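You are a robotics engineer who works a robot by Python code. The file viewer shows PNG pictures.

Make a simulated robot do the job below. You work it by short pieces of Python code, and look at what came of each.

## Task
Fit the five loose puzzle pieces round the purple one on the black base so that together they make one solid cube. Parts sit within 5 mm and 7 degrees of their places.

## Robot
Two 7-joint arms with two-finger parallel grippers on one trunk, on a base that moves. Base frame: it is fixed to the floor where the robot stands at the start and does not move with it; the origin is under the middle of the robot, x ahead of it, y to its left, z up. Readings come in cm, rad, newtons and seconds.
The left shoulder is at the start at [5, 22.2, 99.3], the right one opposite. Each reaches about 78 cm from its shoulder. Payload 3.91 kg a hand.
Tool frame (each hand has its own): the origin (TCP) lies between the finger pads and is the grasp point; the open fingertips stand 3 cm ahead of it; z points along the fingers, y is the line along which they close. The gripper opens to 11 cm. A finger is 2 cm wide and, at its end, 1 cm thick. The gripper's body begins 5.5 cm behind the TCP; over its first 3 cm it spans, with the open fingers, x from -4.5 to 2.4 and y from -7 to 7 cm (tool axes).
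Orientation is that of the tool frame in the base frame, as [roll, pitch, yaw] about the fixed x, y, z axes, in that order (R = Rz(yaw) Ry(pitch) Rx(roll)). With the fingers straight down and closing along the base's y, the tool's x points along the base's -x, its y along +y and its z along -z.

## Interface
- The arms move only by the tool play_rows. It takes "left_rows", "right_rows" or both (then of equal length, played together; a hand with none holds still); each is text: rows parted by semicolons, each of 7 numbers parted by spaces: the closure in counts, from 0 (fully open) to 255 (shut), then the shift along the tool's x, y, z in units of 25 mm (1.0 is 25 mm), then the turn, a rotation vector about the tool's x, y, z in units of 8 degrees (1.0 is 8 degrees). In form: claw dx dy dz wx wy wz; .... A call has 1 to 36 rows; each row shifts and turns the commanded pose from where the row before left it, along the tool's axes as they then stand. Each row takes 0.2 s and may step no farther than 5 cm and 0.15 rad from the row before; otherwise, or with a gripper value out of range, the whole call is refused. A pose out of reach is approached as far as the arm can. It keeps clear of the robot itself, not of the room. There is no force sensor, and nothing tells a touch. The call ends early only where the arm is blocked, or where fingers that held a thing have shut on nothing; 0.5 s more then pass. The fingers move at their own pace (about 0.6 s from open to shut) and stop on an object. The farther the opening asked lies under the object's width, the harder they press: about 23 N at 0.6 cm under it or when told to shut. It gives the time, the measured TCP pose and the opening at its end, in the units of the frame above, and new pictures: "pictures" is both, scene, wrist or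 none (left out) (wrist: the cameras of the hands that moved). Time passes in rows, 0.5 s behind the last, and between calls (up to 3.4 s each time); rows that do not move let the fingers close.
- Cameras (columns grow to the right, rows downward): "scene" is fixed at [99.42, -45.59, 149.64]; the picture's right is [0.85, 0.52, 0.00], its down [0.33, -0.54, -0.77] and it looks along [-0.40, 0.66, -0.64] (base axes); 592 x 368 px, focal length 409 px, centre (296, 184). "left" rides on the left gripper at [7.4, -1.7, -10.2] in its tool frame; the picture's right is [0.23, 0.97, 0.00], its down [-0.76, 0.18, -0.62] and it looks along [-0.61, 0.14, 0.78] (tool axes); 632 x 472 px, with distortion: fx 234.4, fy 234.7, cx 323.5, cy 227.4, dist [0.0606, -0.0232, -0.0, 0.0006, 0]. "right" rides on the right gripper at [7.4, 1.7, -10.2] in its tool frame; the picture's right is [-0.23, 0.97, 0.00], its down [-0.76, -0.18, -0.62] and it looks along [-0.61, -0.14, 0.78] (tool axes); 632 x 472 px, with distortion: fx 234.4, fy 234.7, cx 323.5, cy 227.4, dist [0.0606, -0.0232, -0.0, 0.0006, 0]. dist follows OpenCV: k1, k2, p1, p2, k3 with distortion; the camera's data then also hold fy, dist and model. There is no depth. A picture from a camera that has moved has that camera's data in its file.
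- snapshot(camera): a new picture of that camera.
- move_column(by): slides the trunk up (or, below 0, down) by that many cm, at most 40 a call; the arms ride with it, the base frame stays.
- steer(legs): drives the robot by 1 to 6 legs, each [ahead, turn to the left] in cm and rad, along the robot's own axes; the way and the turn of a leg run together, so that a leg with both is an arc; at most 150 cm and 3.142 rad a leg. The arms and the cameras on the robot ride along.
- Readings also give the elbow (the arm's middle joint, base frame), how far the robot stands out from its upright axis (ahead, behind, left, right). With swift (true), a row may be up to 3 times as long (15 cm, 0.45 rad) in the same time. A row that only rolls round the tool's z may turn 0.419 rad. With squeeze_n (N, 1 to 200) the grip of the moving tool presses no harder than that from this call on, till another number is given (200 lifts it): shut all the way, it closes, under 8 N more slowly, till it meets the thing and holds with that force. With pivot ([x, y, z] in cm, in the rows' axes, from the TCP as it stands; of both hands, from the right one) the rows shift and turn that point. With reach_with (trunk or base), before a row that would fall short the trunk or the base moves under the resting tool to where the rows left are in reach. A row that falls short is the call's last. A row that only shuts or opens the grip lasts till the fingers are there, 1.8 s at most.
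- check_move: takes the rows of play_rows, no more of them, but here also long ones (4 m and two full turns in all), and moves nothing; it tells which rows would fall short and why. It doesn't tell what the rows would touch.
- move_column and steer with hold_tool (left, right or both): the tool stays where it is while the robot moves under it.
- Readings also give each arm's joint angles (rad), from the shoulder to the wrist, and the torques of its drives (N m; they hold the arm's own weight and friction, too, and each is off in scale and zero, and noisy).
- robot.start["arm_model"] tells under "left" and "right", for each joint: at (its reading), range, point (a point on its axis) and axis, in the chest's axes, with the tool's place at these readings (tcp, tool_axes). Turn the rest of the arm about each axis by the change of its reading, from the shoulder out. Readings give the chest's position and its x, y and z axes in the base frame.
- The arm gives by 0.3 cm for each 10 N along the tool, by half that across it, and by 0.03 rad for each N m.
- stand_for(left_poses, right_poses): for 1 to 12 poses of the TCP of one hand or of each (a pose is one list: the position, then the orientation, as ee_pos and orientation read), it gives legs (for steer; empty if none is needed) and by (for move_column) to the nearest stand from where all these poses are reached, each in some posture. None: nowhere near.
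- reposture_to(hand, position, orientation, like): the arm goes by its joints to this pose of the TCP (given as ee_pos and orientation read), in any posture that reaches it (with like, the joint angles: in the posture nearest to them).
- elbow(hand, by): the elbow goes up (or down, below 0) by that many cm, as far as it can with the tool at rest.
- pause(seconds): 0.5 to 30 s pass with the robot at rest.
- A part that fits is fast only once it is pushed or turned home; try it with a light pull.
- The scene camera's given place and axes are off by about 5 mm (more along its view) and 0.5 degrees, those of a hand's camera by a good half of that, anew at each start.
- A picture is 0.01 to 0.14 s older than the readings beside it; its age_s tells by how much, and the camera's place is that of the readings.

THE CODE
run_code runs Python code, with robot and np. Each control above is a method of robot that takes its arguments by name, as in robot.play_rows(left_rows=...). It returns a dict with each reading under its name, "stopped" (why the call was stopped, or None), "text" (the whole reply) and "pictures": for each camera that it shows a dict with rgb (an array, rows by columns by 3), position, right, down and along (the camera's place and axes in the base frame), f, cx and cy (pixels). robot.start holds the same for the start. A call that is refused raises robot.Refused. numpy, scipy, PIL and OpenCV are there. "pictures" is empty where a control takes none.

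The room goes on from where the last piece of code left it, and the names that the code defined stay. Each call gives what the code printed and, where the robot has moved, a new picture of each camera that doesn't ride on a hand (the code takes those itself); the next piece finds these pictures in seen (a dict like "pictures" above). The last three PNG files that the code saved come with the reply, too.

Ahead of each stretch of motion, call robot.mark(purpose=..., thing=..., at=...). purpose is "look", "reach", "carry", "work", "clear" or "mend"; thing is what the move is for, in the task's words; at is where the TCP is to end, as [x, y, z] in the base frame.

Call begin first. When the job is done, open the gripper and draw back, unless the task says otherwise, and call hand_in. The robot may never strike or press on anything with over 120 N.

Request:
begin()

```text
The code runs in /workdir/runs/start0.
clock: 0.0
left_ee_pos: [36.97, 27.26, 112.63]
left_orientation: [3.141, 0.0, -3.138]
left_finger_gap: 11.0
left_joint angles: [-0.257, 2.47, 0.74, 1.496, 2.445, -1.848, 0.524]
left_joint torques: [6.62, 4.95, 5.21, -2.49, 0.05, -0.15, 0.04]
left_elbow: [12.68, 39.6, 122.24]
right_ee_pos: [40.28, -1.6, 110.37]
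right_orientation: [-3.141, 0.0, 3.141]
right_finger_gap: 11.01
right_joint angles: [2.169, 0.154, -1.391, 1.185, -1.079, 2.011, -1.943]
right_joint torques: [10.53, 1.03, 4.51, -1.45, -0.08, 0.02, -0.09]
right_elbow: [29.21, -24.63, 116.2]
trunk travel left (down, up): [-23.5, 24.8]
robot x, y, heading: [-0.11, -0.0, 0.0]
stands out: [44.8, 29.3, 47.1, 31.5]
chest position: [-0.13, -0.0, 99.25]
chest axes: [[1.0, 0.0, 0.0], [0.0, 1.0, 0.0], [0.0, 0.0, 1.0]]
at 0 s; pictures: scene
```

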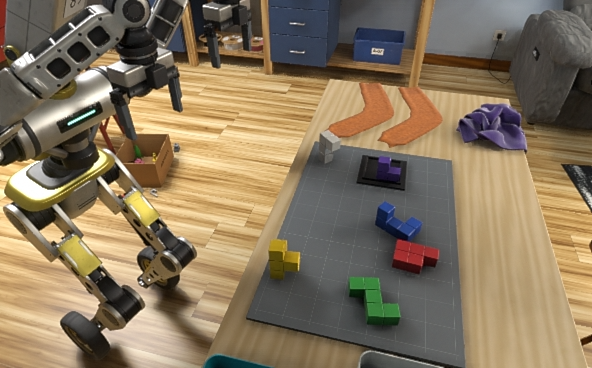

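```python
import numpy as np, cv2
from PIL import Image
print(robot.start.keys())
print(robot.start['arm_model'])
S=robot.snapshot(camera='scene')
print(S['text'])
p=S['pictures']['scene']
print({k:v for k,v in p.items() if k!='rgb'})
im=p['rgb']
Image.fromarray(im[110:368,230:490]).resize((1300,1290),Image.BICUBIC).save('s.png')
L=robot.snapshot(camera='left');R=robot.snapshot(camera='right')
Image.fromarray(L['pictures']['left']['rgb']).resize((1264,944),Image.BICUBIC).save('l.png')
Image.fromarray(R['pictures']['right']['rgb']).resize((1264,944),Image.BICUBIC).save('r.png')
print({k:v for k,v in R['pictures']['right'].items() if k!='rgb'})
```

```text
dict_keys(['stopped', 'text', 'clock', 'left_ee_pos', 'left_orientation', 'left_finger_gap', 'left_joint angles', 'left_joint torques', 'left_elbow', 'right_ee_pos', 'right_orientation', 'right_finger_gap', 'right_joint angles', 'right_joint torques', 'right_elbow', 'trunk travel left (down, up)', 'robot x, y, heading', 'stands out', 'chest position', 'chest axes', 'pictures', 'arm_model'])
{'left': {'at': [-0.25691, 2.46929, 0.74019, 1.49557, 2.4459, -1.84865, 0.52342], 'range': [[-1.15192, 2.96706], [-0.40143, 2.56563], [-2.56563, 2.56563], [0.03491, 2.51327], [-2.86234, 2.86234], [-2.00713, 2.00713], [-3.00197, 3.00197]], 'point': [[5.0, 15.78, 0.0], [5.0, 22.22, 0.0], [6.78, 27.78, 6.76], [12.56, 39.7, 22.96], [20.51, 36.6, 26.97], [36.83, 27.22, 32.35], [36.84, 27.22, 26.85]], 'axis': [[0.0, -1.0, 0.0], [0.9672, 0.0, -0.2541], [-0.1988, -0.6227, -0.7567], [0.5355, 0.5777, -0.6161], [-0.8334, 0.4794, -0.2749], [-0.4986, -0.8669, -0.0002], [-0.0007, 0.0002, 1.0]], 'slides': [False, False, False, False, False, False, False], 'tcp': [36.85, 27.21, 13.35], 'tool_axes': [[-1.0, -0.0014, -0.0007], [-0.0014, 1.0, -0.0002],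 [0.0007, -0.0002, -1.0]]}, 'right': {'at': [2.16892, 0.15324, -1.39033, 1.18455, -1.07826, 2.00992, -1.94238], 'range': [[-1.15192, 2.96706], [-0.40143, 2.56563], [-2.56563, 2.56563], [0.03491, 2.51327], [-2.86234, 2.86234], [-2.00713, 2.00713], [-3.00197, 3.00197]], 'point': [[5.0, -15.78, 0.0], [5.0, -22.22, 0.0], [12.29, -23.59, 4.97], [29.35, -24.82, 17.03], [33.88, -18.07, 21.8], [40.32, -1.56, 30.13], [40.32, -1.56, 24.63]], 'axis': [[0.0, -1.0, 0.0], [0.5631, 0.0, -0.8264], [0.8167, -0.1527, 0.5565], [-0.5766, -0.1774, 0.7975], [0.329, 0.8431, 0.4254], [-0.9316, 0.3634, 0.0001], [0.0, 0.0002, -1.0]], 'slides': [False, False, False, False, False, False, False], 'tcp': [40.32, -1.55, 11.13], 'tool_axes': [[-1.0, 0.0003, 0.0], [0.0003, 1.0, 0.0002], [0.0, 0.0002, -1.0]]}}
taken
{'position': array([ 99.42, -45.59, 149.64]), 'right': array([0.8526, 0.5225, 0.    ]), 'down': array([ 0.3336, -0.5444, -0.7696]), 'along': array([-0.4021,  0.6562, -0.6385]), 'f': 408.6, 'cx': 296.0, 'cy': 184.0, 'age_s': 0.035}
{'position': array([ 33.04,   0.27, 120.69]), 'right': array([ 2.267e-01,  9.740e-01, -8.000e-04]), 'down': array([ 0.7621, -0.1769,  0.6228]), 'along': array([ 0.6064, -0.1417, -0.7824]), 'f': 234.4, 'cx': 323.5, 'cy': 227.4, 'fy': 234.7, 'dist': array([ 0.0606, -0.0232, -0.    ,  0.0006,  0.    ]), 'model': 'radial', 'age_s': 0.038}
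at 0 s; pictures: s.png, l.png, r.png
```

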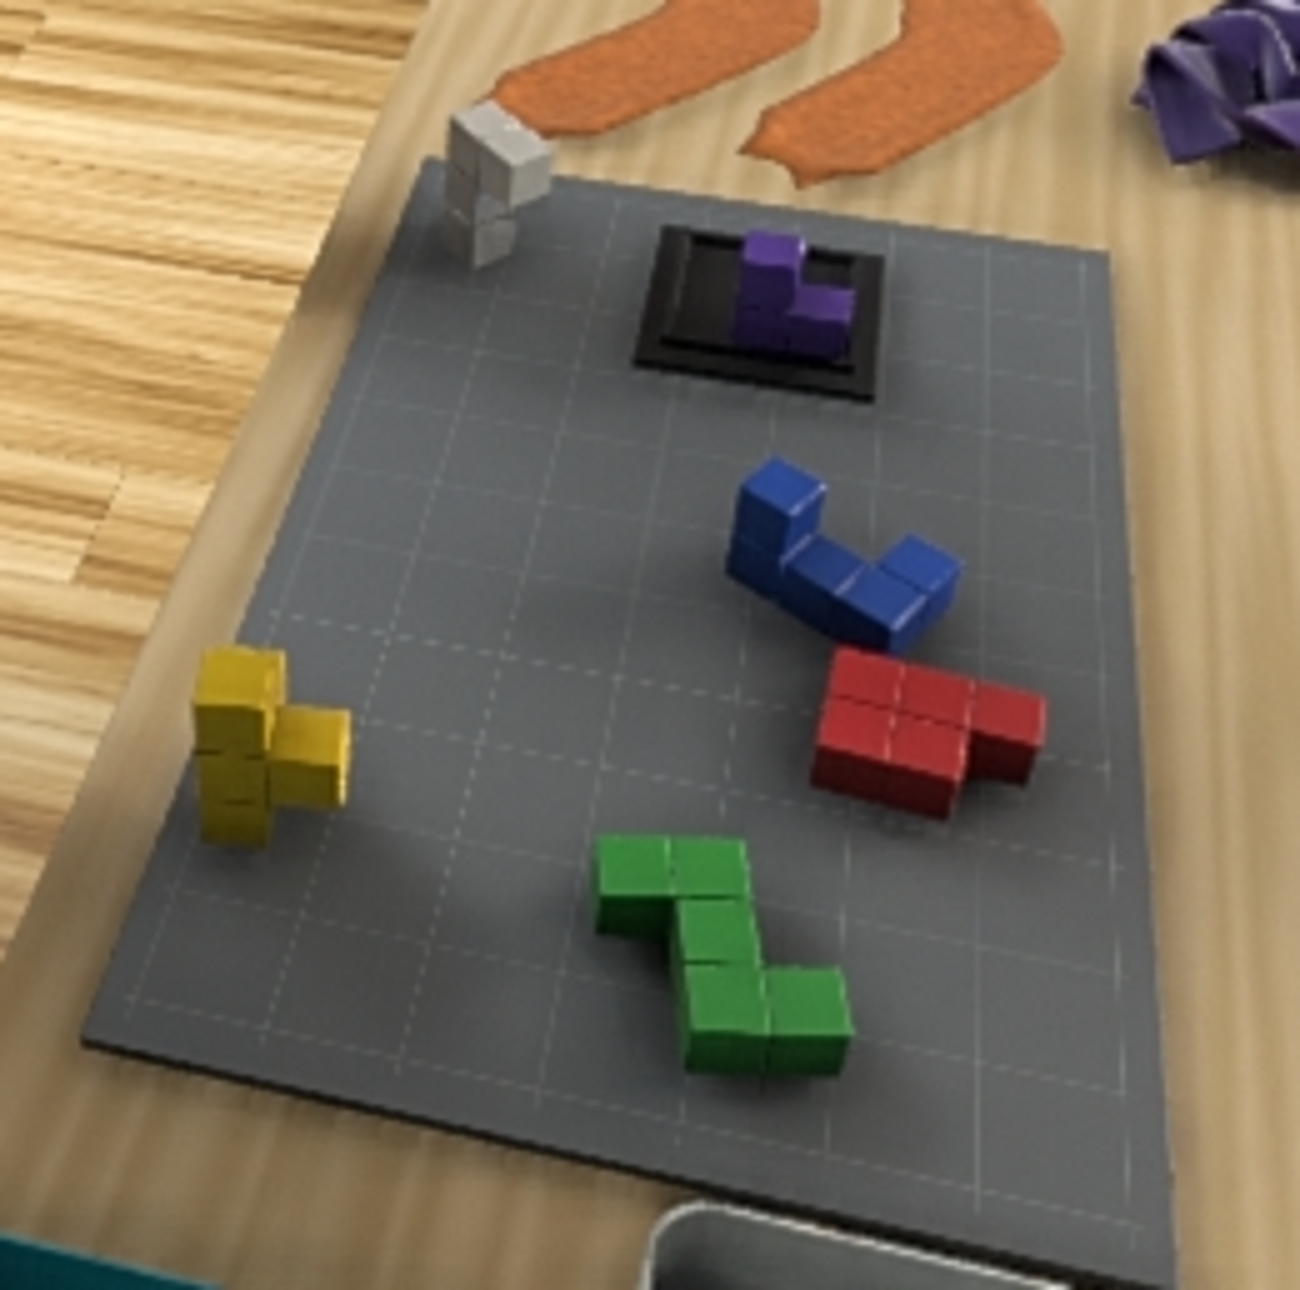

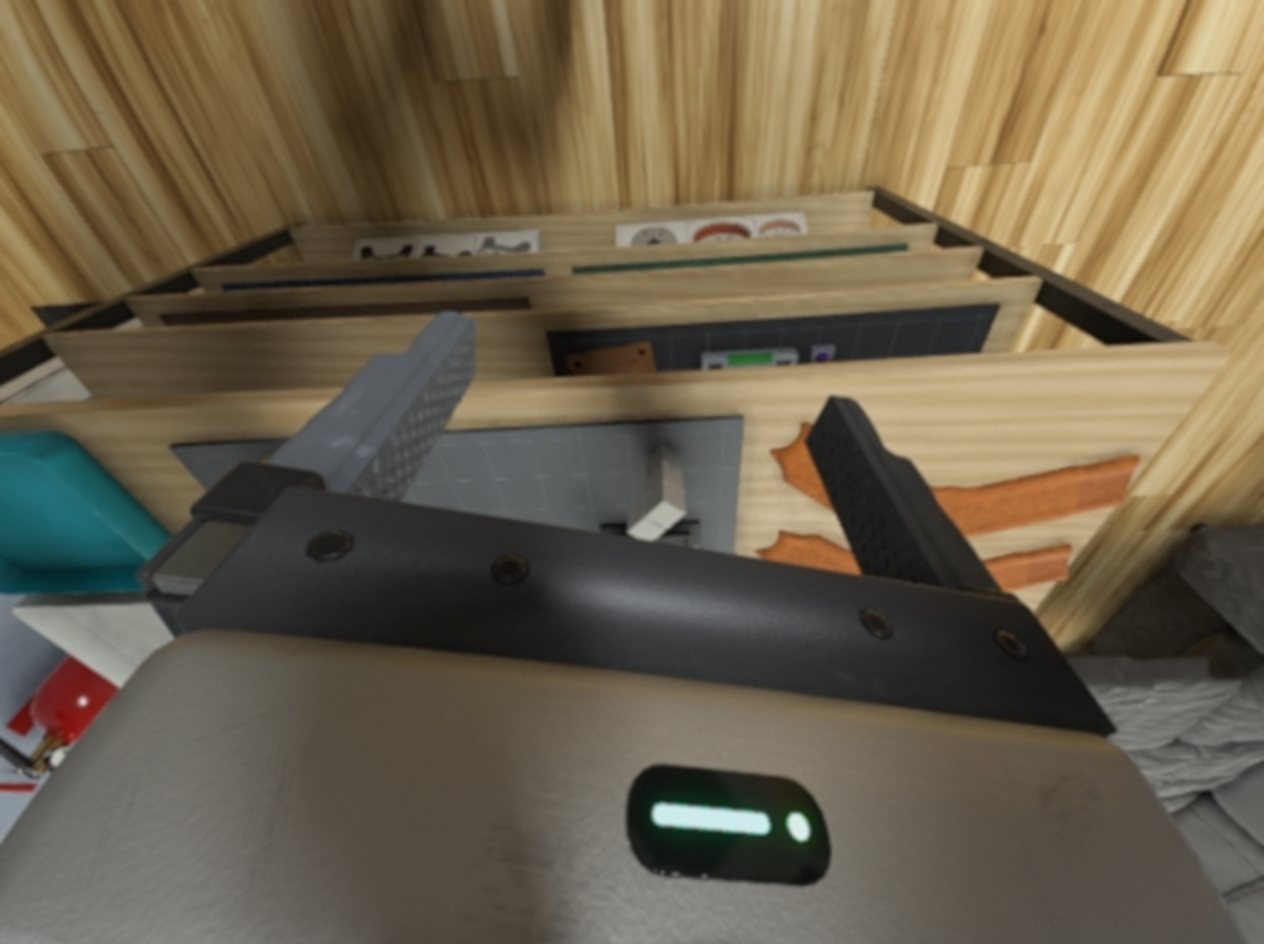

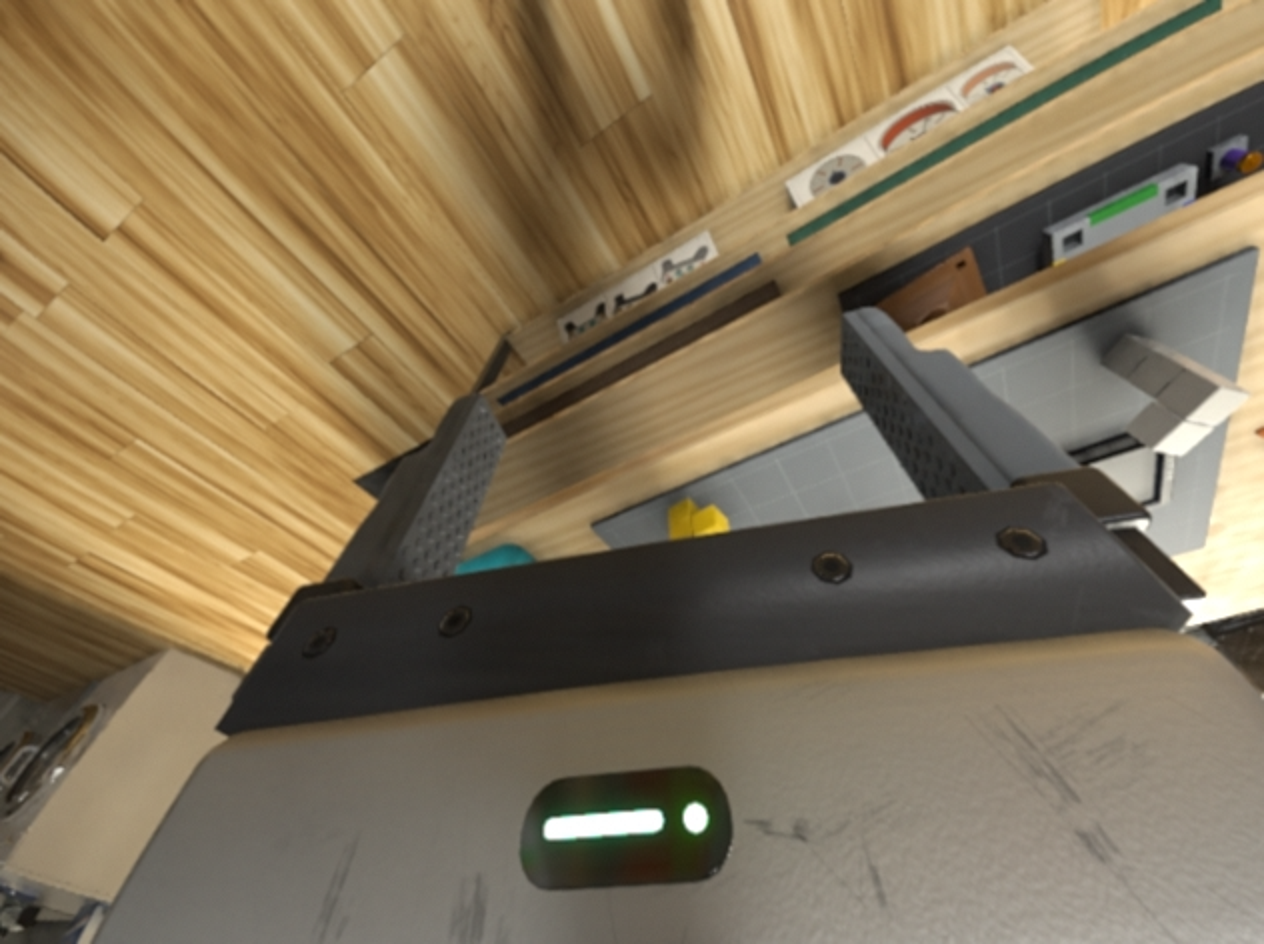

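```python
import pickle,os
from scipy.spatial.transform import Rotation as Rot
from scipy.optimize import least_squares
def snap(c,n=6):
    ps=[robot.snapshot(camera=c)['pictures'][c] for i in range(n)]
    p=dict(ps[-1]); p['rgb']=np.mean([q['rgb'].astype(float) for q in ps],0)
    return p
def ray(p,uv):
    u,v=uv
    if 'dist' in p:
        K=np.array([[p['f'],0,p['cx']],[0,p['fy'],p['cy']],[0,0,1]])
        x,y=cv2.undistortPointsIter(np.array([[[u,v]]],float),K,np.array(p['dist']),None,None,(3,50,1e-9))[0,0]
    else: x,y=(u-p['cx'])/p['f'],(v-p['cy'])/p['f']
    d=p['along']+x*p['right']+y*p['down']
    return d/np.linalg.norm(d)
def proj(p,X):
    X=np.atleast_2d(X)-p['position']
    z=X@p['along'];x=X@p['right']/z;y=X@p['down']/z
    if 'dist' in p:
        k1,k2,p1,p2,k3=p['dist'];r2=x*x+y*y;f=1+k1*r2+k2*r2**2+k3*r2**3
        x,y=x*f+2*p1*x*y+p2*(r2+2*x*x),y*f+p1*(r2+2*y*y)+2*p2*x*y
    return np.c_[x*p['f']+p['cx'],y*p.get('fy',p['f'])+p['cy']]
def tri(obs):
    A=np.zeros((3,3));b=np.zeros(3)
    for p,uv in obs:
        d=ray(p,uv);M=np.eye(3)-np.outer(d,d);A+=M;b+=M@p['position']
    X=np.linalg.solve(A,b)
    return X,[np.round(proj(p,X)[0]-uv,1) for p,uv in obs]
def onz(p,uv,z):
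    d=ray(p,uv);return p['position']+d*(z-p['position'][2])/d[2]
def crop(p,box,s,name=None,gam=1.0):
    x0,y0,x1,y1=box
    a=np.clip(p['rgb'][y0:y1,x0:x1],0,255)
    a=255*(a/255.)**gam
    im=cv2.resize(a.astype(np.float32),None,fx=s,fy=s,interpolation=cv2.INTER_CUBIC)
    im=np.clip(im,0,255).astype(np.uint8)
    if name: Image.fromarray(im).save(name)
    return im
S0=snap('scene',12);L0=snap('left');R0=snap('right')
sc=lambda x,y:((x+.5)/5-.5+230,(y+.5)/5-.5+110)
h=lambda x,y:((x+.5)/2-.5,(y+.5)/2-.5)
print(tri([(S0,sc(425,158)),(L0,h(743,417)),(R0,h(1257,249))]))
print(tri([(S0,sc(82,1038)),(L0,h(172,446)),(R0,h(592,525))]))
crop(S0,(350,140,420,200),16,'a.png',0.6)
crop(S0,(305,120,355,170),18,'b.png')
crop(S0,(365,195,445,280),14,'c.png',0.8)
```

```text
(array([52.75906087, 40.68639871, 84.1595264 ]), [array([-0.1,  0.5]), array([-0.2,  0.5]), array([ 1.5, -0.7])])
(array([ 69.96827685, -14.80466051,  83.6595499 ]), [array([0.3, 0.1]), array([-0.9,  0.6]), array([ 0.2, -0.8])])
at 0 s; pictures: a.png, b.png, c.png
```

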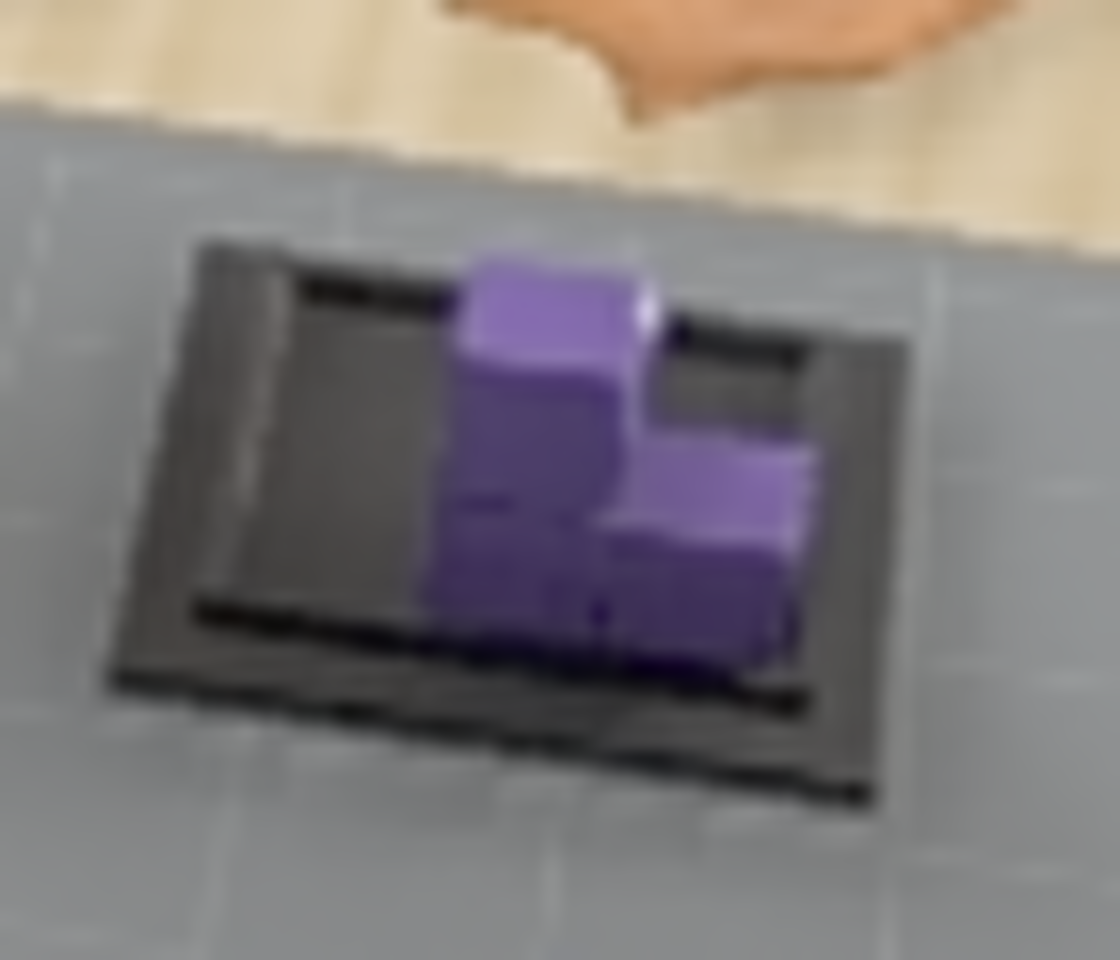

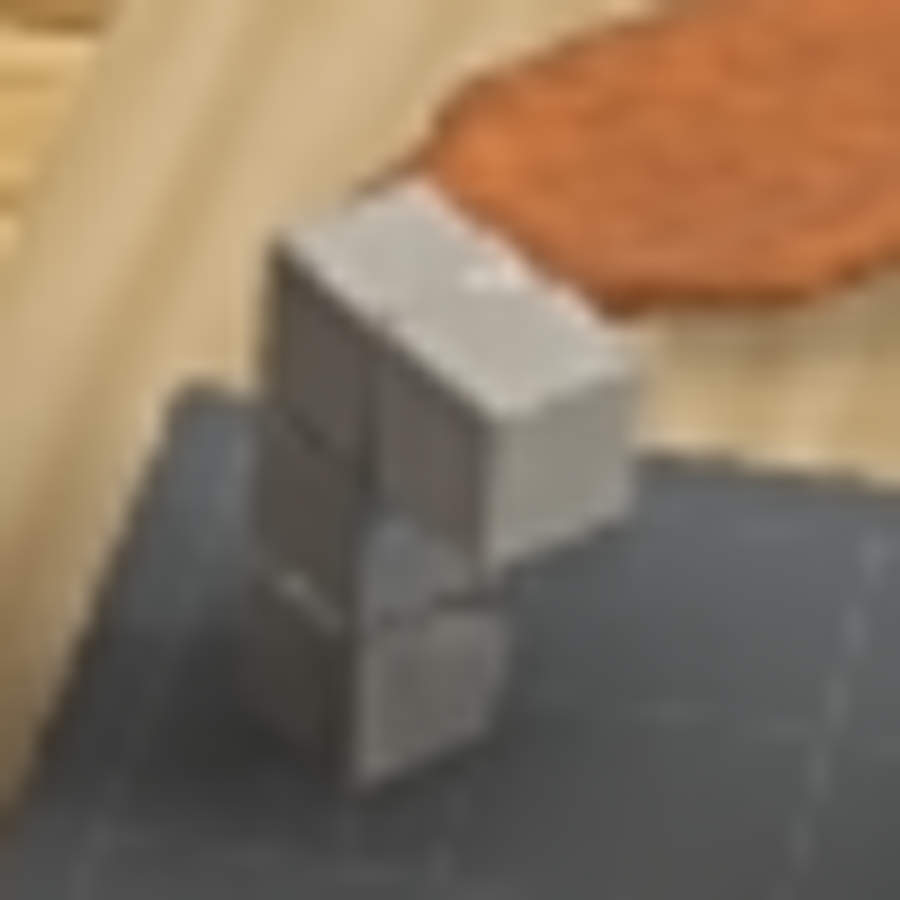

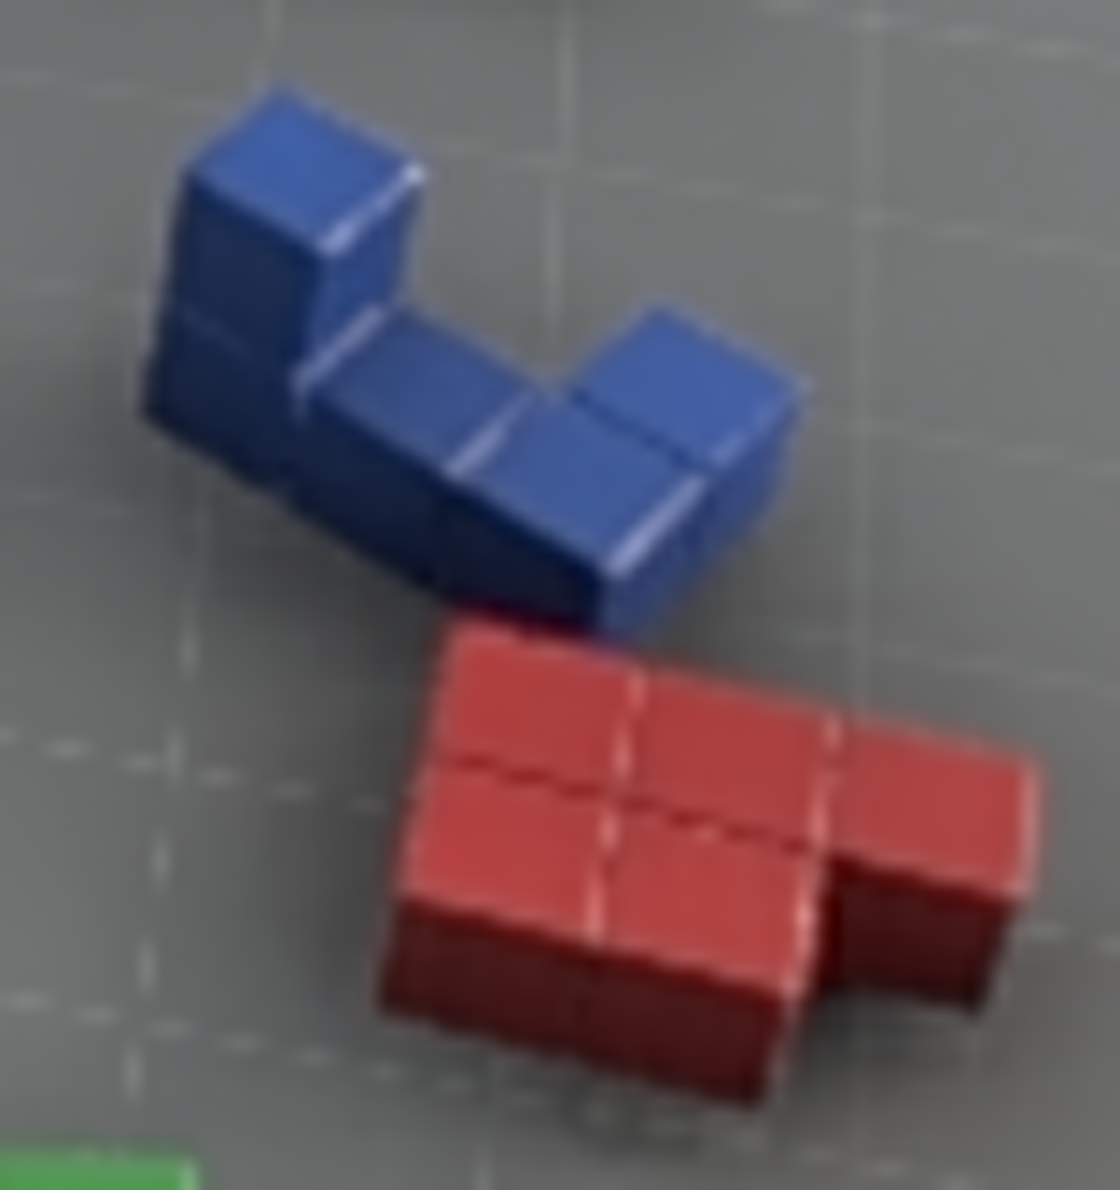

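```python
crop(S0,(255,228,315,290),16,'a.png',1)
crop(S0,(340,268,410,335),16,'b.png')
crop(R0,(500,140,632,280),8,'c.png',1)
import itertools
ROTS=[np.round(m).astype(int) for m in Rot.create_group('O').as_matrix()]
P={'white':[(0,0,0),(0,0,1),(0,0,2),(1,0,2)],
'yellow':[(0,0,0),(0,0,1),(0,0,2),(1,0,1)],
'green':[(0,0,0),(1,0,0),(0,1,0),(0,2,0),(-1,2,0)],
'red':[(0,0,0),(1,0,0),(0,1,0),(1,1,0),(2,1,0)],
'blue':[(0,0,0),(0,0,1),(1,0,0),(2,0,0),(2,1,0)]}
def placements(c):
    out={}
    for R_ in ROTS:
        q=np.array(c)@R_.T;m=q.min(0);q=q-m
        for t in itertools.product(*[range(3-e) for e in q.max(0)]):
            out.setdefault(frozenset(map(tuple,(q+t).tolist())),[]).append((R_,np.array(t)-m))
    return out
PL={k:placements(v) for k,v in P.items()}
def solve(used,names):
    if not names: yield {};return
    for c in PL[names[0]]:
        if not(c&used):
            for s in solve(used|c,names[1:]): yield {names[0]:c,**s}
purple=frozenset([(1,0,0),(2,0,0),(1,0,1),(1,1,0)])
sols=list(solve(purple,['green','blue','red','white','yellow']))
print(len(sols))
for s in sols:
    g=np.full((3,3,3),'P')
    for n,c in s.items():
        for x in c:g[x]=n[0].upper()
    for j in (2,1,0): print('   '.join(''.join(g[i,j,k] for i in range(3)) for k in range(3)))
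    for n,c in s.items(): print(n,[('old up->',(R_@[0,0,1]).tolist(),'new up was',(R_.T@[0,0,1]).tolist()) for R_,t in PL[n][c]])
```

```text
0
at 0 s; pictures: a.png, b.png, c.png
```

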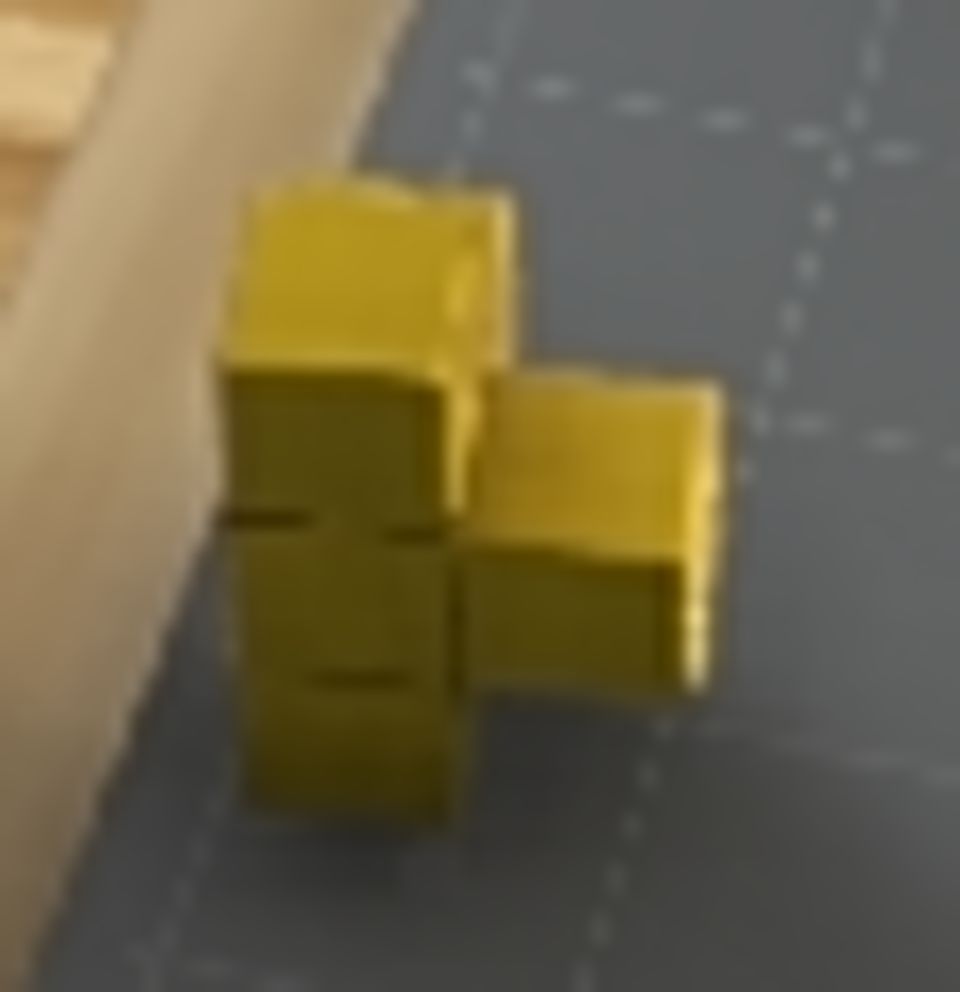

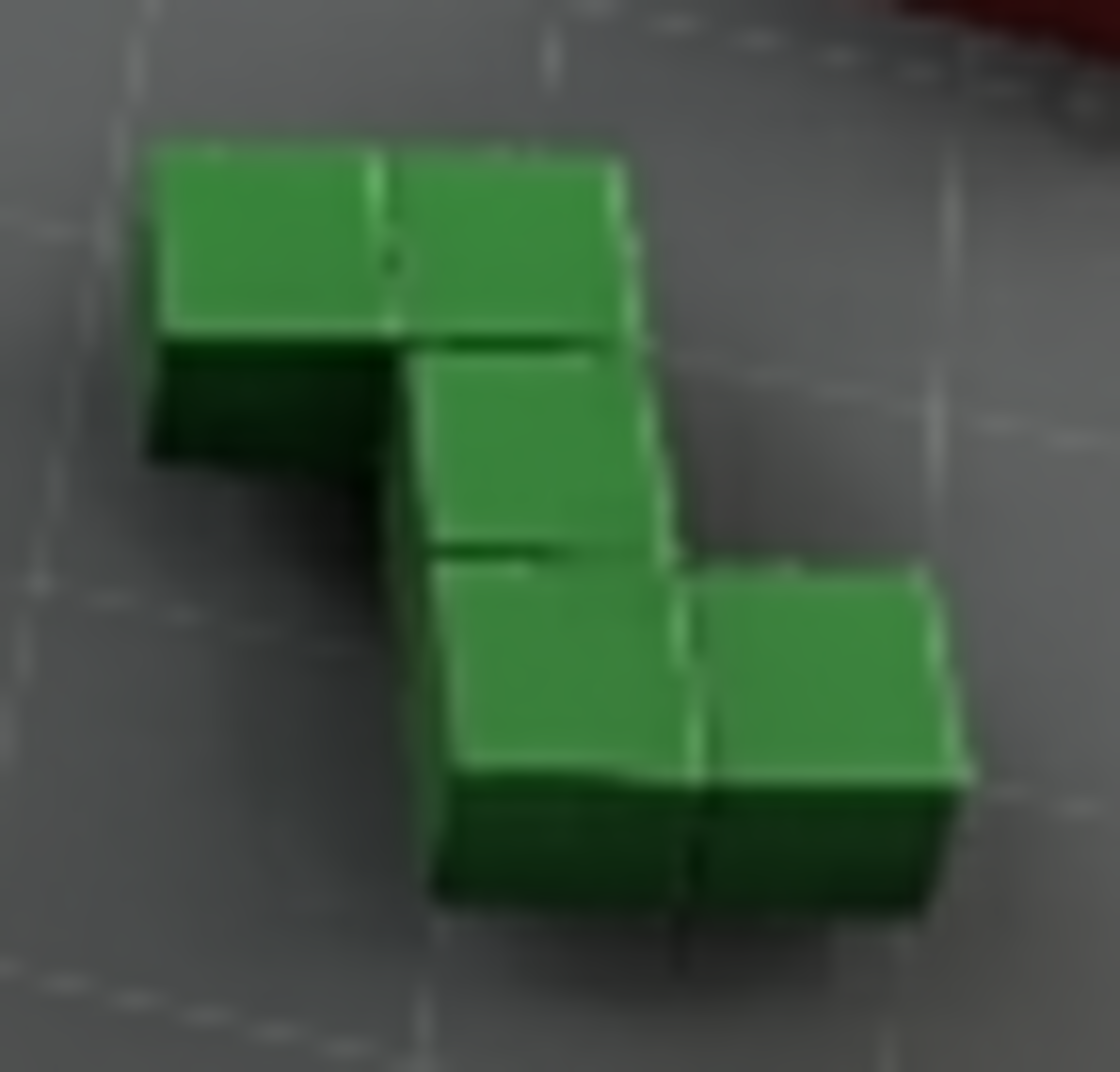

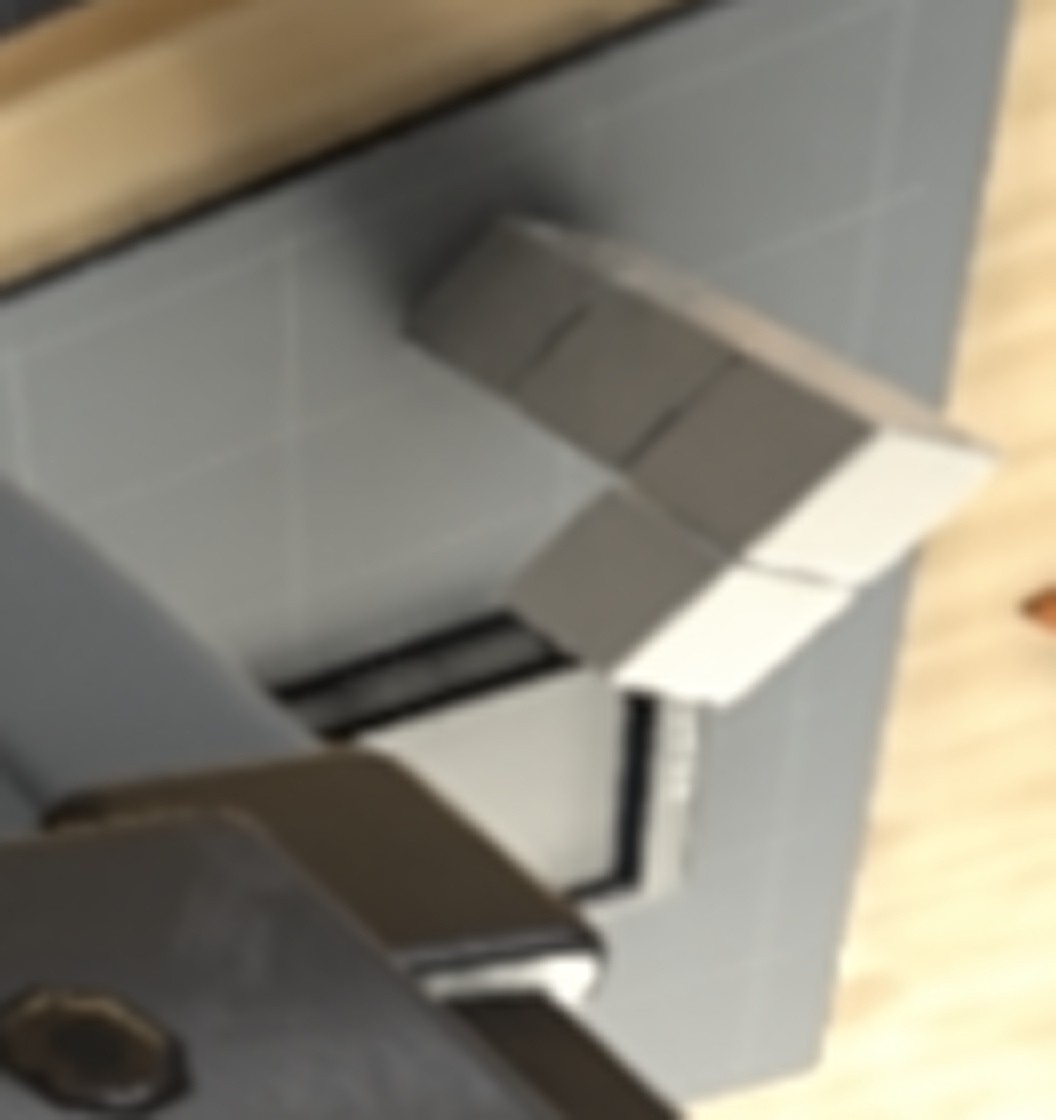

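```python
def show(sols):
  for s in sols:
    g=np.full((3,3,3),'P')
    for n,c in s.items():
        for x in c:g[x]=n[0].upper()
    for j in (2,1,0): print('   '.join(''.join(g[i,j,k] for i in range(3)) for k in range(3)))
    for n,c in s.items(): print(n,[('old up->',(R_@[0,0,1]).tolist(),'new up was',(R_.T@[0,0,1]).tolist()) for R_,t in PL[n][c]])
P['yellow']=[(0,0,0),(0,0,1),(0,0,2),(1,0,1),(0,1,1)]
PL={k:placements(v) for k,v in P.items()}
purple=frozenset([(1,0,0),(2,0,0),(1,0,1)])
sols=list(solve(purple,['green','blue','red','white','yellow']))
print(len(sols));show(sols)
crop(R0,(310,230,390,290),12,'c.png',1)
```

```text
1
RRR   BBB   GGB
RRY   BYY   WGY
WPP   WPY   WGG
green [('old up->', [0, 0, 1], 'new up was', [0, 0, 1]), ('old up->', [0, 0, 1], 'new up was', [0, 0, 1])]
blue [('old up->', [0, 0, 1], 'new up was', [0, 0, 1]), ('old up->', [0, -1, 0], 'new up was', [0, 1, 0])]
red [('old up->', [0, 0, 1], 'new up was', [0, 0, 1])]
white [('old up->', [0, 0, 1], 'new up was', [0, 0, 1])]
yellow [('old up->', [0, 0, 1], 'new up was', [0, 0, 1]), ('old up->', [0, 0, -1], 'new up was', [0, 0, -1])]
at 0 s; pictures: c.png
```

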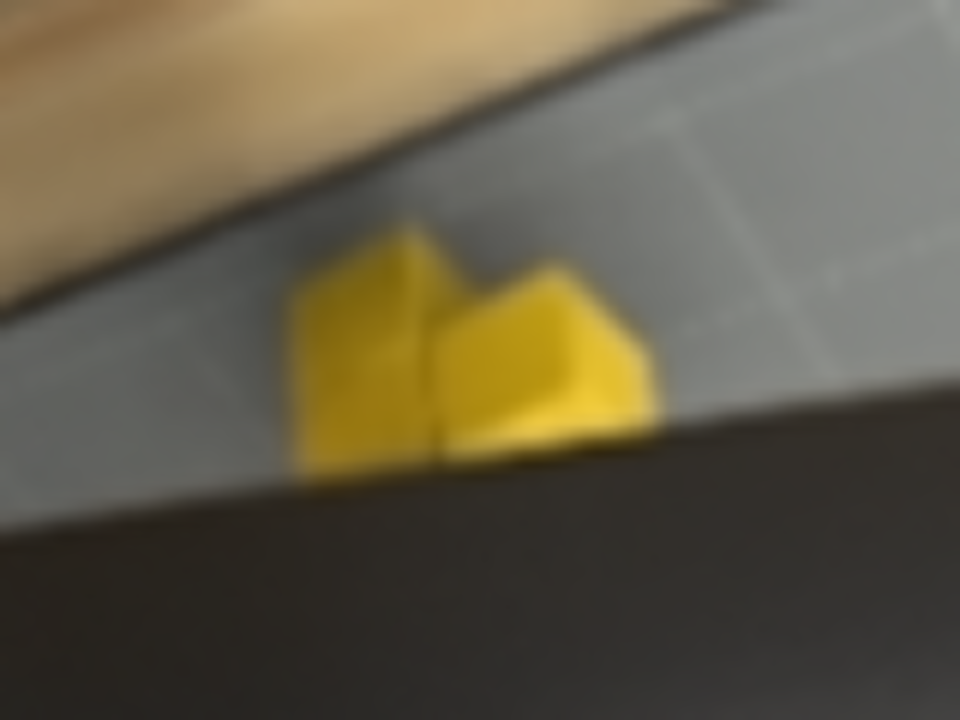

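```python
SOL=sols[0]
def Rz(a): return Rot.from_euler('z',a).as_matrix()
cz=lambda box,s:(lambda x,y:((x+.5)/s-.5+box[0],(y+.5)/s-.5+box[1]))
g=cz((340,268),16);y_=cz((255,228),16);rb=cz((365,195),14);w=cz((305,120),18);pu=cz((350,140),16);wr=cz((500,140),8);yr=cz((310,230),12)
# corners in cell coords (cell (i,j,k) spans i..i+1)
OB={'green':[(S0,(-1,3,1),g(148,143)),(S0,(1,3,1),g(622,155)),(S0,(-1,2,1),g(160,338)),(S0,(0,0,1),g(455,772)),(S0,(2,0,1),g(972,783)),(S0,(2,1,1),g(930,568)),(S0,(0,0,0),g(432,905)),(S0,(2,0,0),g(925,918)),(S0,(-1,2,0),g(145,462))],
'red':[(S0,(0,2,1),rb(450,615)),(S0,(3,2,1),rb(1040,760)),(S0,(3,1,1),rb(1030,902)),(S0,(2,0,1),rb(800,995)),(S0,(0,0,1),rb(398,893)),(S0,(0,0,0),rb(378,1008)),(S0,(2,0,0),rb(762,1110)),(S0,(3,1,0),rb(985,1015))],
'blue':[(S0,(0,1,2),rb(285,85)),(S0,(0,0,2),rb(185,172)),(S0,(1,0,2),rb(325,255)),(S0,(1,1,2),rb(425,172)),(S0,(0,0,0),rb(140,412)),(S0,(3,0,1),rb(612,575)),(S0,(3,2,1),rb(810,382)),(S0,(2,2,1),rb(662,297))],
'yellow':[(S0,(0,0,3),y_(218,365)),(S0,(1,0,3),y_(450,378)),(S0,(0,1,3),y_(255,185)),(S0,(0,0,0),y_(245,815)),(S0,(1,0,0),y_(455,828)),(S0,(2,0,2),y_(692,560)),(S0,(2,1,2),y_(722,382)),(S0,(2,0,1),y_(690,705)),(R0,(0,1,0),yr(412,220)),(R0,(0,0,0),yr(290,300)),(R0,(0,2,1),yr(560,258))],
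'white':[(S0,(0,0,3),w(275,238)),(S0,(0,1,3),w(420,180)),(S0,(2,1,3),w(640,360)),(S0,(2,0,3),w(492,420)),(S0,(2,0,2),w(487,572)),(S0,(1,0,0),w(358,790)),(S0,(1,1,0),w(497,725)),(R0,(0,0,0),wr(505,215)),(R0,(1,0,0),wr(403,330)),(R0,(0,0,3),wr(878,428)),(R0,(0,1,3),wr(1000,455)),(R0,(2,0,3),wr(612,685)),(R0,(2,1,3),wr(728,708))],
'purple':[(S0,(1,0,2),pu(452,357)),(S0,(2,0,2),pu(632,375)),(S0,(2,1,2),pu(660,272)),(S0,(1,1,2),pu(478,255)),(S0,(3,1,1),pu(820,447)),(S0,(3,0,1),pu(800,550)),(S0,(2,0,1),pu(612,528))]}
names=list(OB)
def res(x):
    a,z,dz=x[:3];r=[]
    for n,q in zip(names,x[3:].reshape(-1,3)):
        for p,c,uv in OB[n]:
            X=Rz(q[2])@(np.array(c)*a)+[q[0],q[1],z+(dz if n=='purple' else 0)]
            r+=list(proj(p,X)[0]-uv)
    r.append((dz-.6)*5)
    return r
x0=[3,84,.6]
for n in names: x0+=list(onz(OB[n][0][0],OB[n][0][2],87)[:2])+[0.3 if n not in('white','blue') else -.5]
o=least_squares(res,x0);print(o.x[:3],np.std(o.fun))
POSE={n:q.copy() for n,q in zip(names,o.x[3:].reshape(-1,3))}
for n,q in POSE.items():print(n,q[:2].round(2),np.degrees(q[2]).round(1))
for n in SOL:
    for R_,t in PL[n][SOL[n]]:
        if R_[2,2]==1: print(n,'turn',(np.degrees(np.arctan2(R_[1,0],R_[0,0])+POSE['purple'][2]-POSE[n][2])+180)%360-180, 'rel',np.degrees(np.arctan2(R_[1,0],R_[0,0])),t)
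for uv in [(200,240),(912,345),(875,795),(108,672)]: print(onz(S0,pu(*uv),84.5))
print('table edge',onz(S0,(330,80),83.6),onz(S0,(207,355),83.6))
print('wheels',onz(S0,(85,333),10),onz(S0,(155,265),10))
crop(S0,(0,0,260,368),4,'a.png')
```

```text
[ 2.73101069 84.3012111   0.61143793] 0.4995124649982568
green [89.21 -5.08] 29.6
red [88.28  9.31] 12.2
blue [80.66 18.63] -13.6
yellow [69.   -5.78] 25.8
white [57.84 33.53] -25.0
purple [72.04 32.34] 15.8
green turn 166.22018457064024 rel 180.0 [1 2 2]
green turn -13.779815429359758 rel 0.0 [1 0 2]
blue turn -150.64895438110807 rel 180.0 [2 2 1]
red turn 3.601153946219995 rel 0.0 [0 1 0]
white turn 130.73191751144674 rel 90.0 [0 0 0]
yellow turn 169.9506622040975 rel 180.0 [2 1 0]
[67.19875873 41.55087079 84.5       ]
[78.61358384 45.01116919 84.5       ]
[82.13594027 33.5462422  84.5       ]
[70.8163149  30.10684114 84.5       ]
table edge [37.34147907 79.47913614 83.6       ] [ 68.60628012 -23.96407713  83.6       ]
wheels [-10.07636719 -17.04927599  10.        ] [-11.82114566  19.36552904  10.        ]
at 0 s; pictures: a.png
```

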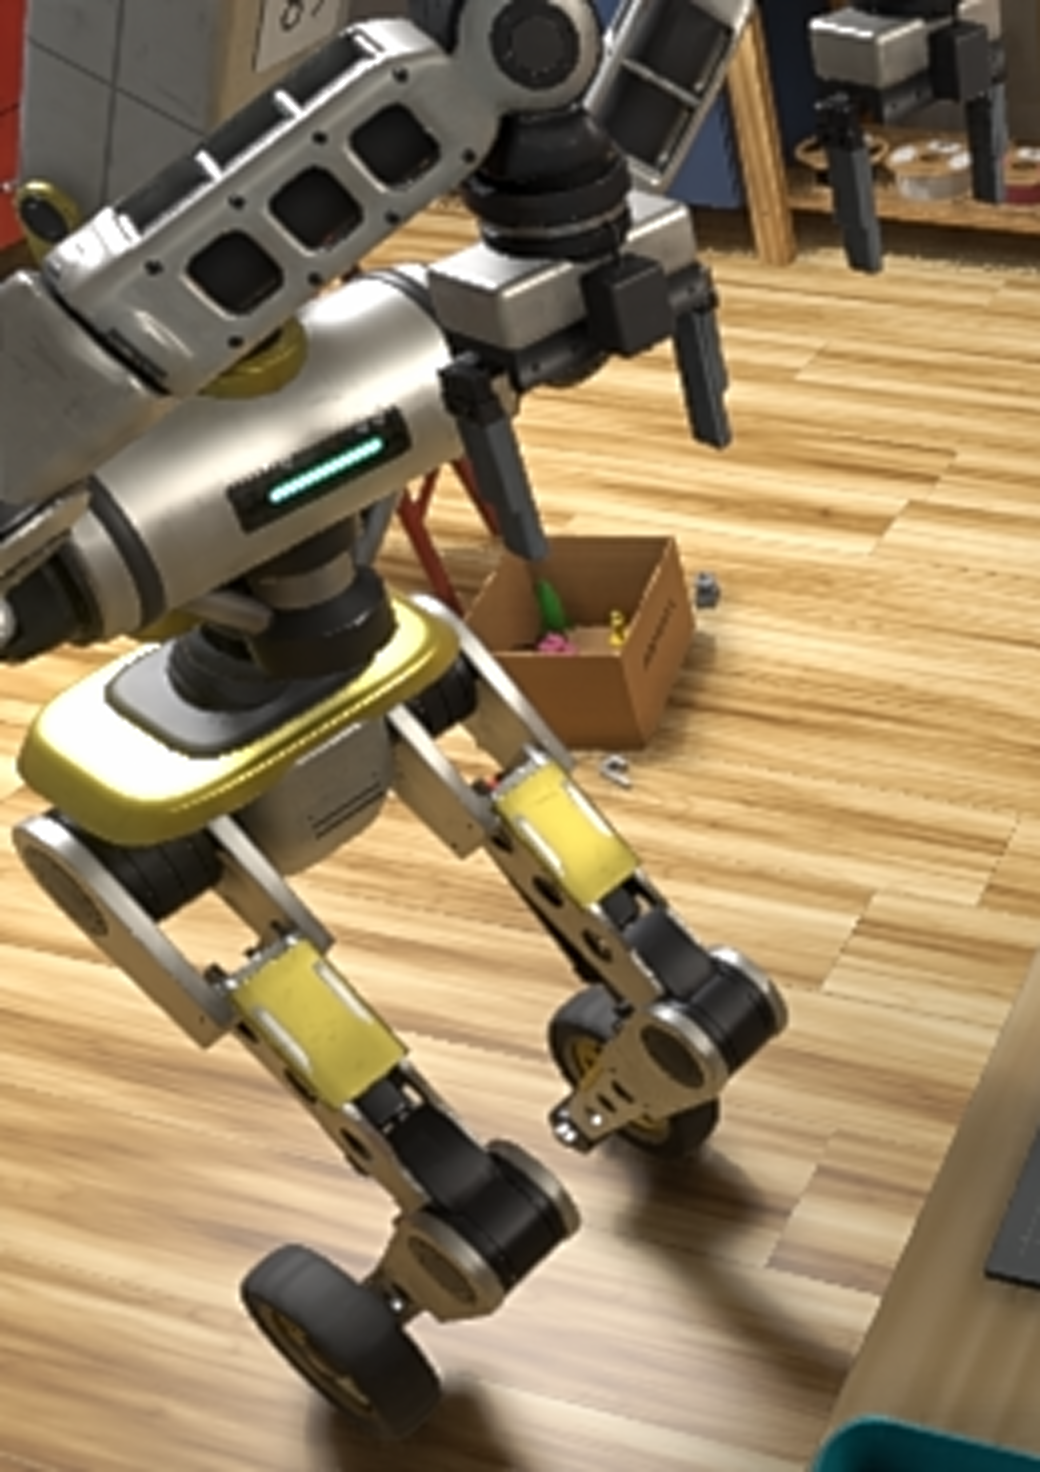

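```python
k4=cz((0,0),4)
def ony(p,uv,y):
    d=ray(p,uv);return p['position']+d*(y-p['position'][1])/d[1]
# symmetric pair: knee drum centres
def sym(a,b):
    o=least_squares(lambda x:np.r_[proj(S0,[x[0],-x[1],x[2]])[0]-k4(*a),proj(S0,x)[0]-k4(*b)],[10,18,40]);return o.x,o.fun
print('knee',sym((500,1225),(715,1025)))
print('wheel',sym((340,1335),(635,1070)))
print('hip',sym((135,865),(420,680)))
AM=robot.start['arm_model']
def fk(side,q):
    m=AM[side];R_=np.eye(3);t=np.zeros(3);pts=[];axs=[]
    for i in range(7):
        ax=np.array(m['axis'][i]);ax=ax/np.linalg.norm(ax);pt=np.array(m['point'][i])
        pts.append(R_@pt+t);axs.append(R_@ax)
        Ri=Rot.from_rotvec(ax*(q[i]-m['at'][i])).as_matrix()
        t=t+R_@(pt-Ri@pt);R_=R_@Ri
    return R_@np.array(m['tcp'])+t,R_@np.array(m['tool_axes']).T,np.array(pts),np.array(axs)
pts=np.array(AM['right']['point']);print(np.linalg.norm(pts[3]-pts[1]),np.linalg.norm(pts[5]-pts[3]))
for q4 in (0.035,0.3,0.6,0.9,1.18,1.5,2,2.5):
    q=np.array(AM['right']['at']);q[3]=q4;_,_,pp,_=fk('right',q);print(q4,np.linalg.norm(pp[5]-pp[1]))
def Rdown(yaw): # yaw: direction of the tool's -x (away from the camera)
    return Rz(yaw)@np.diag([-1.,1,-1])
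def eul(R_): return Rot.from_matrix(R_).as_euler('xyz')
A=2.75
def cell(n,c): q=POSE[n];return Rz(q[2])@(np.array(c)*A)+[q[0],q[1],84.3+(.6 if n=='purple' else 0)]
poses=[list(cell(n,c))+list(eul(Rdown(0.28))) for n,c in [('green',(.5,1.5,1.3)),('red',(1.5,1.5,1.3)),('red',(1.5,1.5,5)),('blue',(1.5,.5,1.3)),('yellow',(.5,.5,3)),('white',(.5,.5,3)),('purple',(1.5,2.5,1.3)),('purple',(2.5,1.5,7.5))]]
print(robot.stand_for(right_poses=[[float(v) for v in p] for p in poses])['text'])
```

```text
knee (array([17.44696384, 11.49257673, 41.8900095 ]), array([-0.03237978, -0.03490444,  0.03631405,  0.03914547]))
wheel (array([-7.45428083, 17.88035361, 13.15566695]), array([ 0.21049872,  0.23114475, -0.24380631, -0.26771921]))
hip (array([-10.35913122,  12.58464159,  66.85398675]), array([-0.29260174, -0.46471356,  0.33332882,  0.52939663]))
29.8278963388302 28.861366911496066
0.035 58.61384971834785
0.3 58.49310536648805
0.6 57.12010746033611
0.9 54.464705530662236
1.18 50.88156893542847
1.5 45.57298487736876
2 35.010604017110566
2.5 22.276803045309148
legs: [[0.0, 0.588], [27.04, 0.0], [0.0, 0.459]]
by: 10.0
at 0 s; pictures: scene
```

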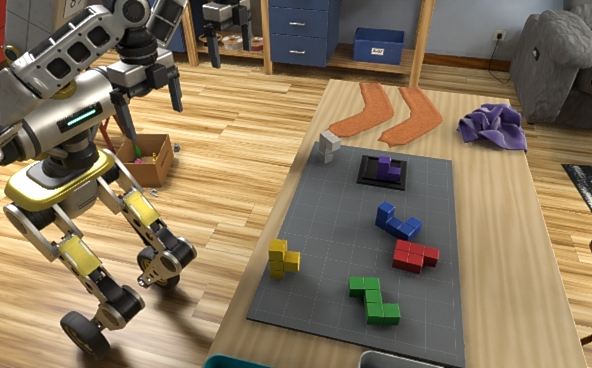

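```python
def simlegs(legs):
    x=y=h_=0
    for d,t in legs:
        for i in range(200):
            h_+=t/400;x+=d/200*np.cos(h_);y+=d/200*np.sin(h_);h_+=t/400
    return x,y,h_
legs=[[6,0.66],[24.5,0.14]]
x,y,hd=simlegs(legs);print(x,y,np.degrees(hd),Rz(-.293)@[x,y,0])
e=Rz(hd)@[40.3,-1.6,124.4]+[x,y,0]
robot.mark(purpose='reach',thing='red puzzle piece',at=[float(v) for v in e])
r=robot.move_column(by=14);print(r['stopped'])
r=robot.steer(legs=legs);print(r['text']);ST=r
R1=snap('right');L1=snap('left')
crop(R1,(0,0,632,472),2,'r.png');crop(L1,(0,0,632,472),2,'l.png')
```

```text
23.815659277006453 18.234129107710707 45.83662361046512 [28.06716103 10.57844803  0.        ]
None
clock: 6.1
left_ee_pos: [30.47, 63.16, 126.63]
left_orientation: [3.14, 0.0, -2.349]
left_finger_gap: 11.0
left_joint angles: [-0.257, 2.47, 0.74, 1.494, 2.445, -1.85, 0.522]
left_joint torques: [6.31, 5.42, 5.53, -2.61, 0.09, -0.19, 0.06]
left_elbow: [4.17, 54.81, 136.21]
right_ee_pos: [53.28, 45.5, 124.35]
right_orientation: [3.141, -0.001, -2.349]
right_finger_gap: 11.01
right_joint angles: [2.169, 0.154, -1.391, 1.183, -1.077, 2.009, -1.943]
right_joint torques: [10.72, 1.5, 4.43, -1.22, -0.11, 0.0, -0.14]
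right_elbow: [62.0, 21.23, 130.33]
trunk travel left (down, up): [-37.4, 10.8]
robot x, y, heading: [23.74, 17.73, 0.787]
stands out: [44.9, 29.3, 47.1, 31.5]
chest position: [23.73, 17.8, 113.25]
chest axes: [[0.7038, 0.7104, -0.0004], [-0.7104, 0.7038, 0.0], [0.0003, 0.0003, 1.0]]
at 6 s; pictures: scene, r.png, l.png
```

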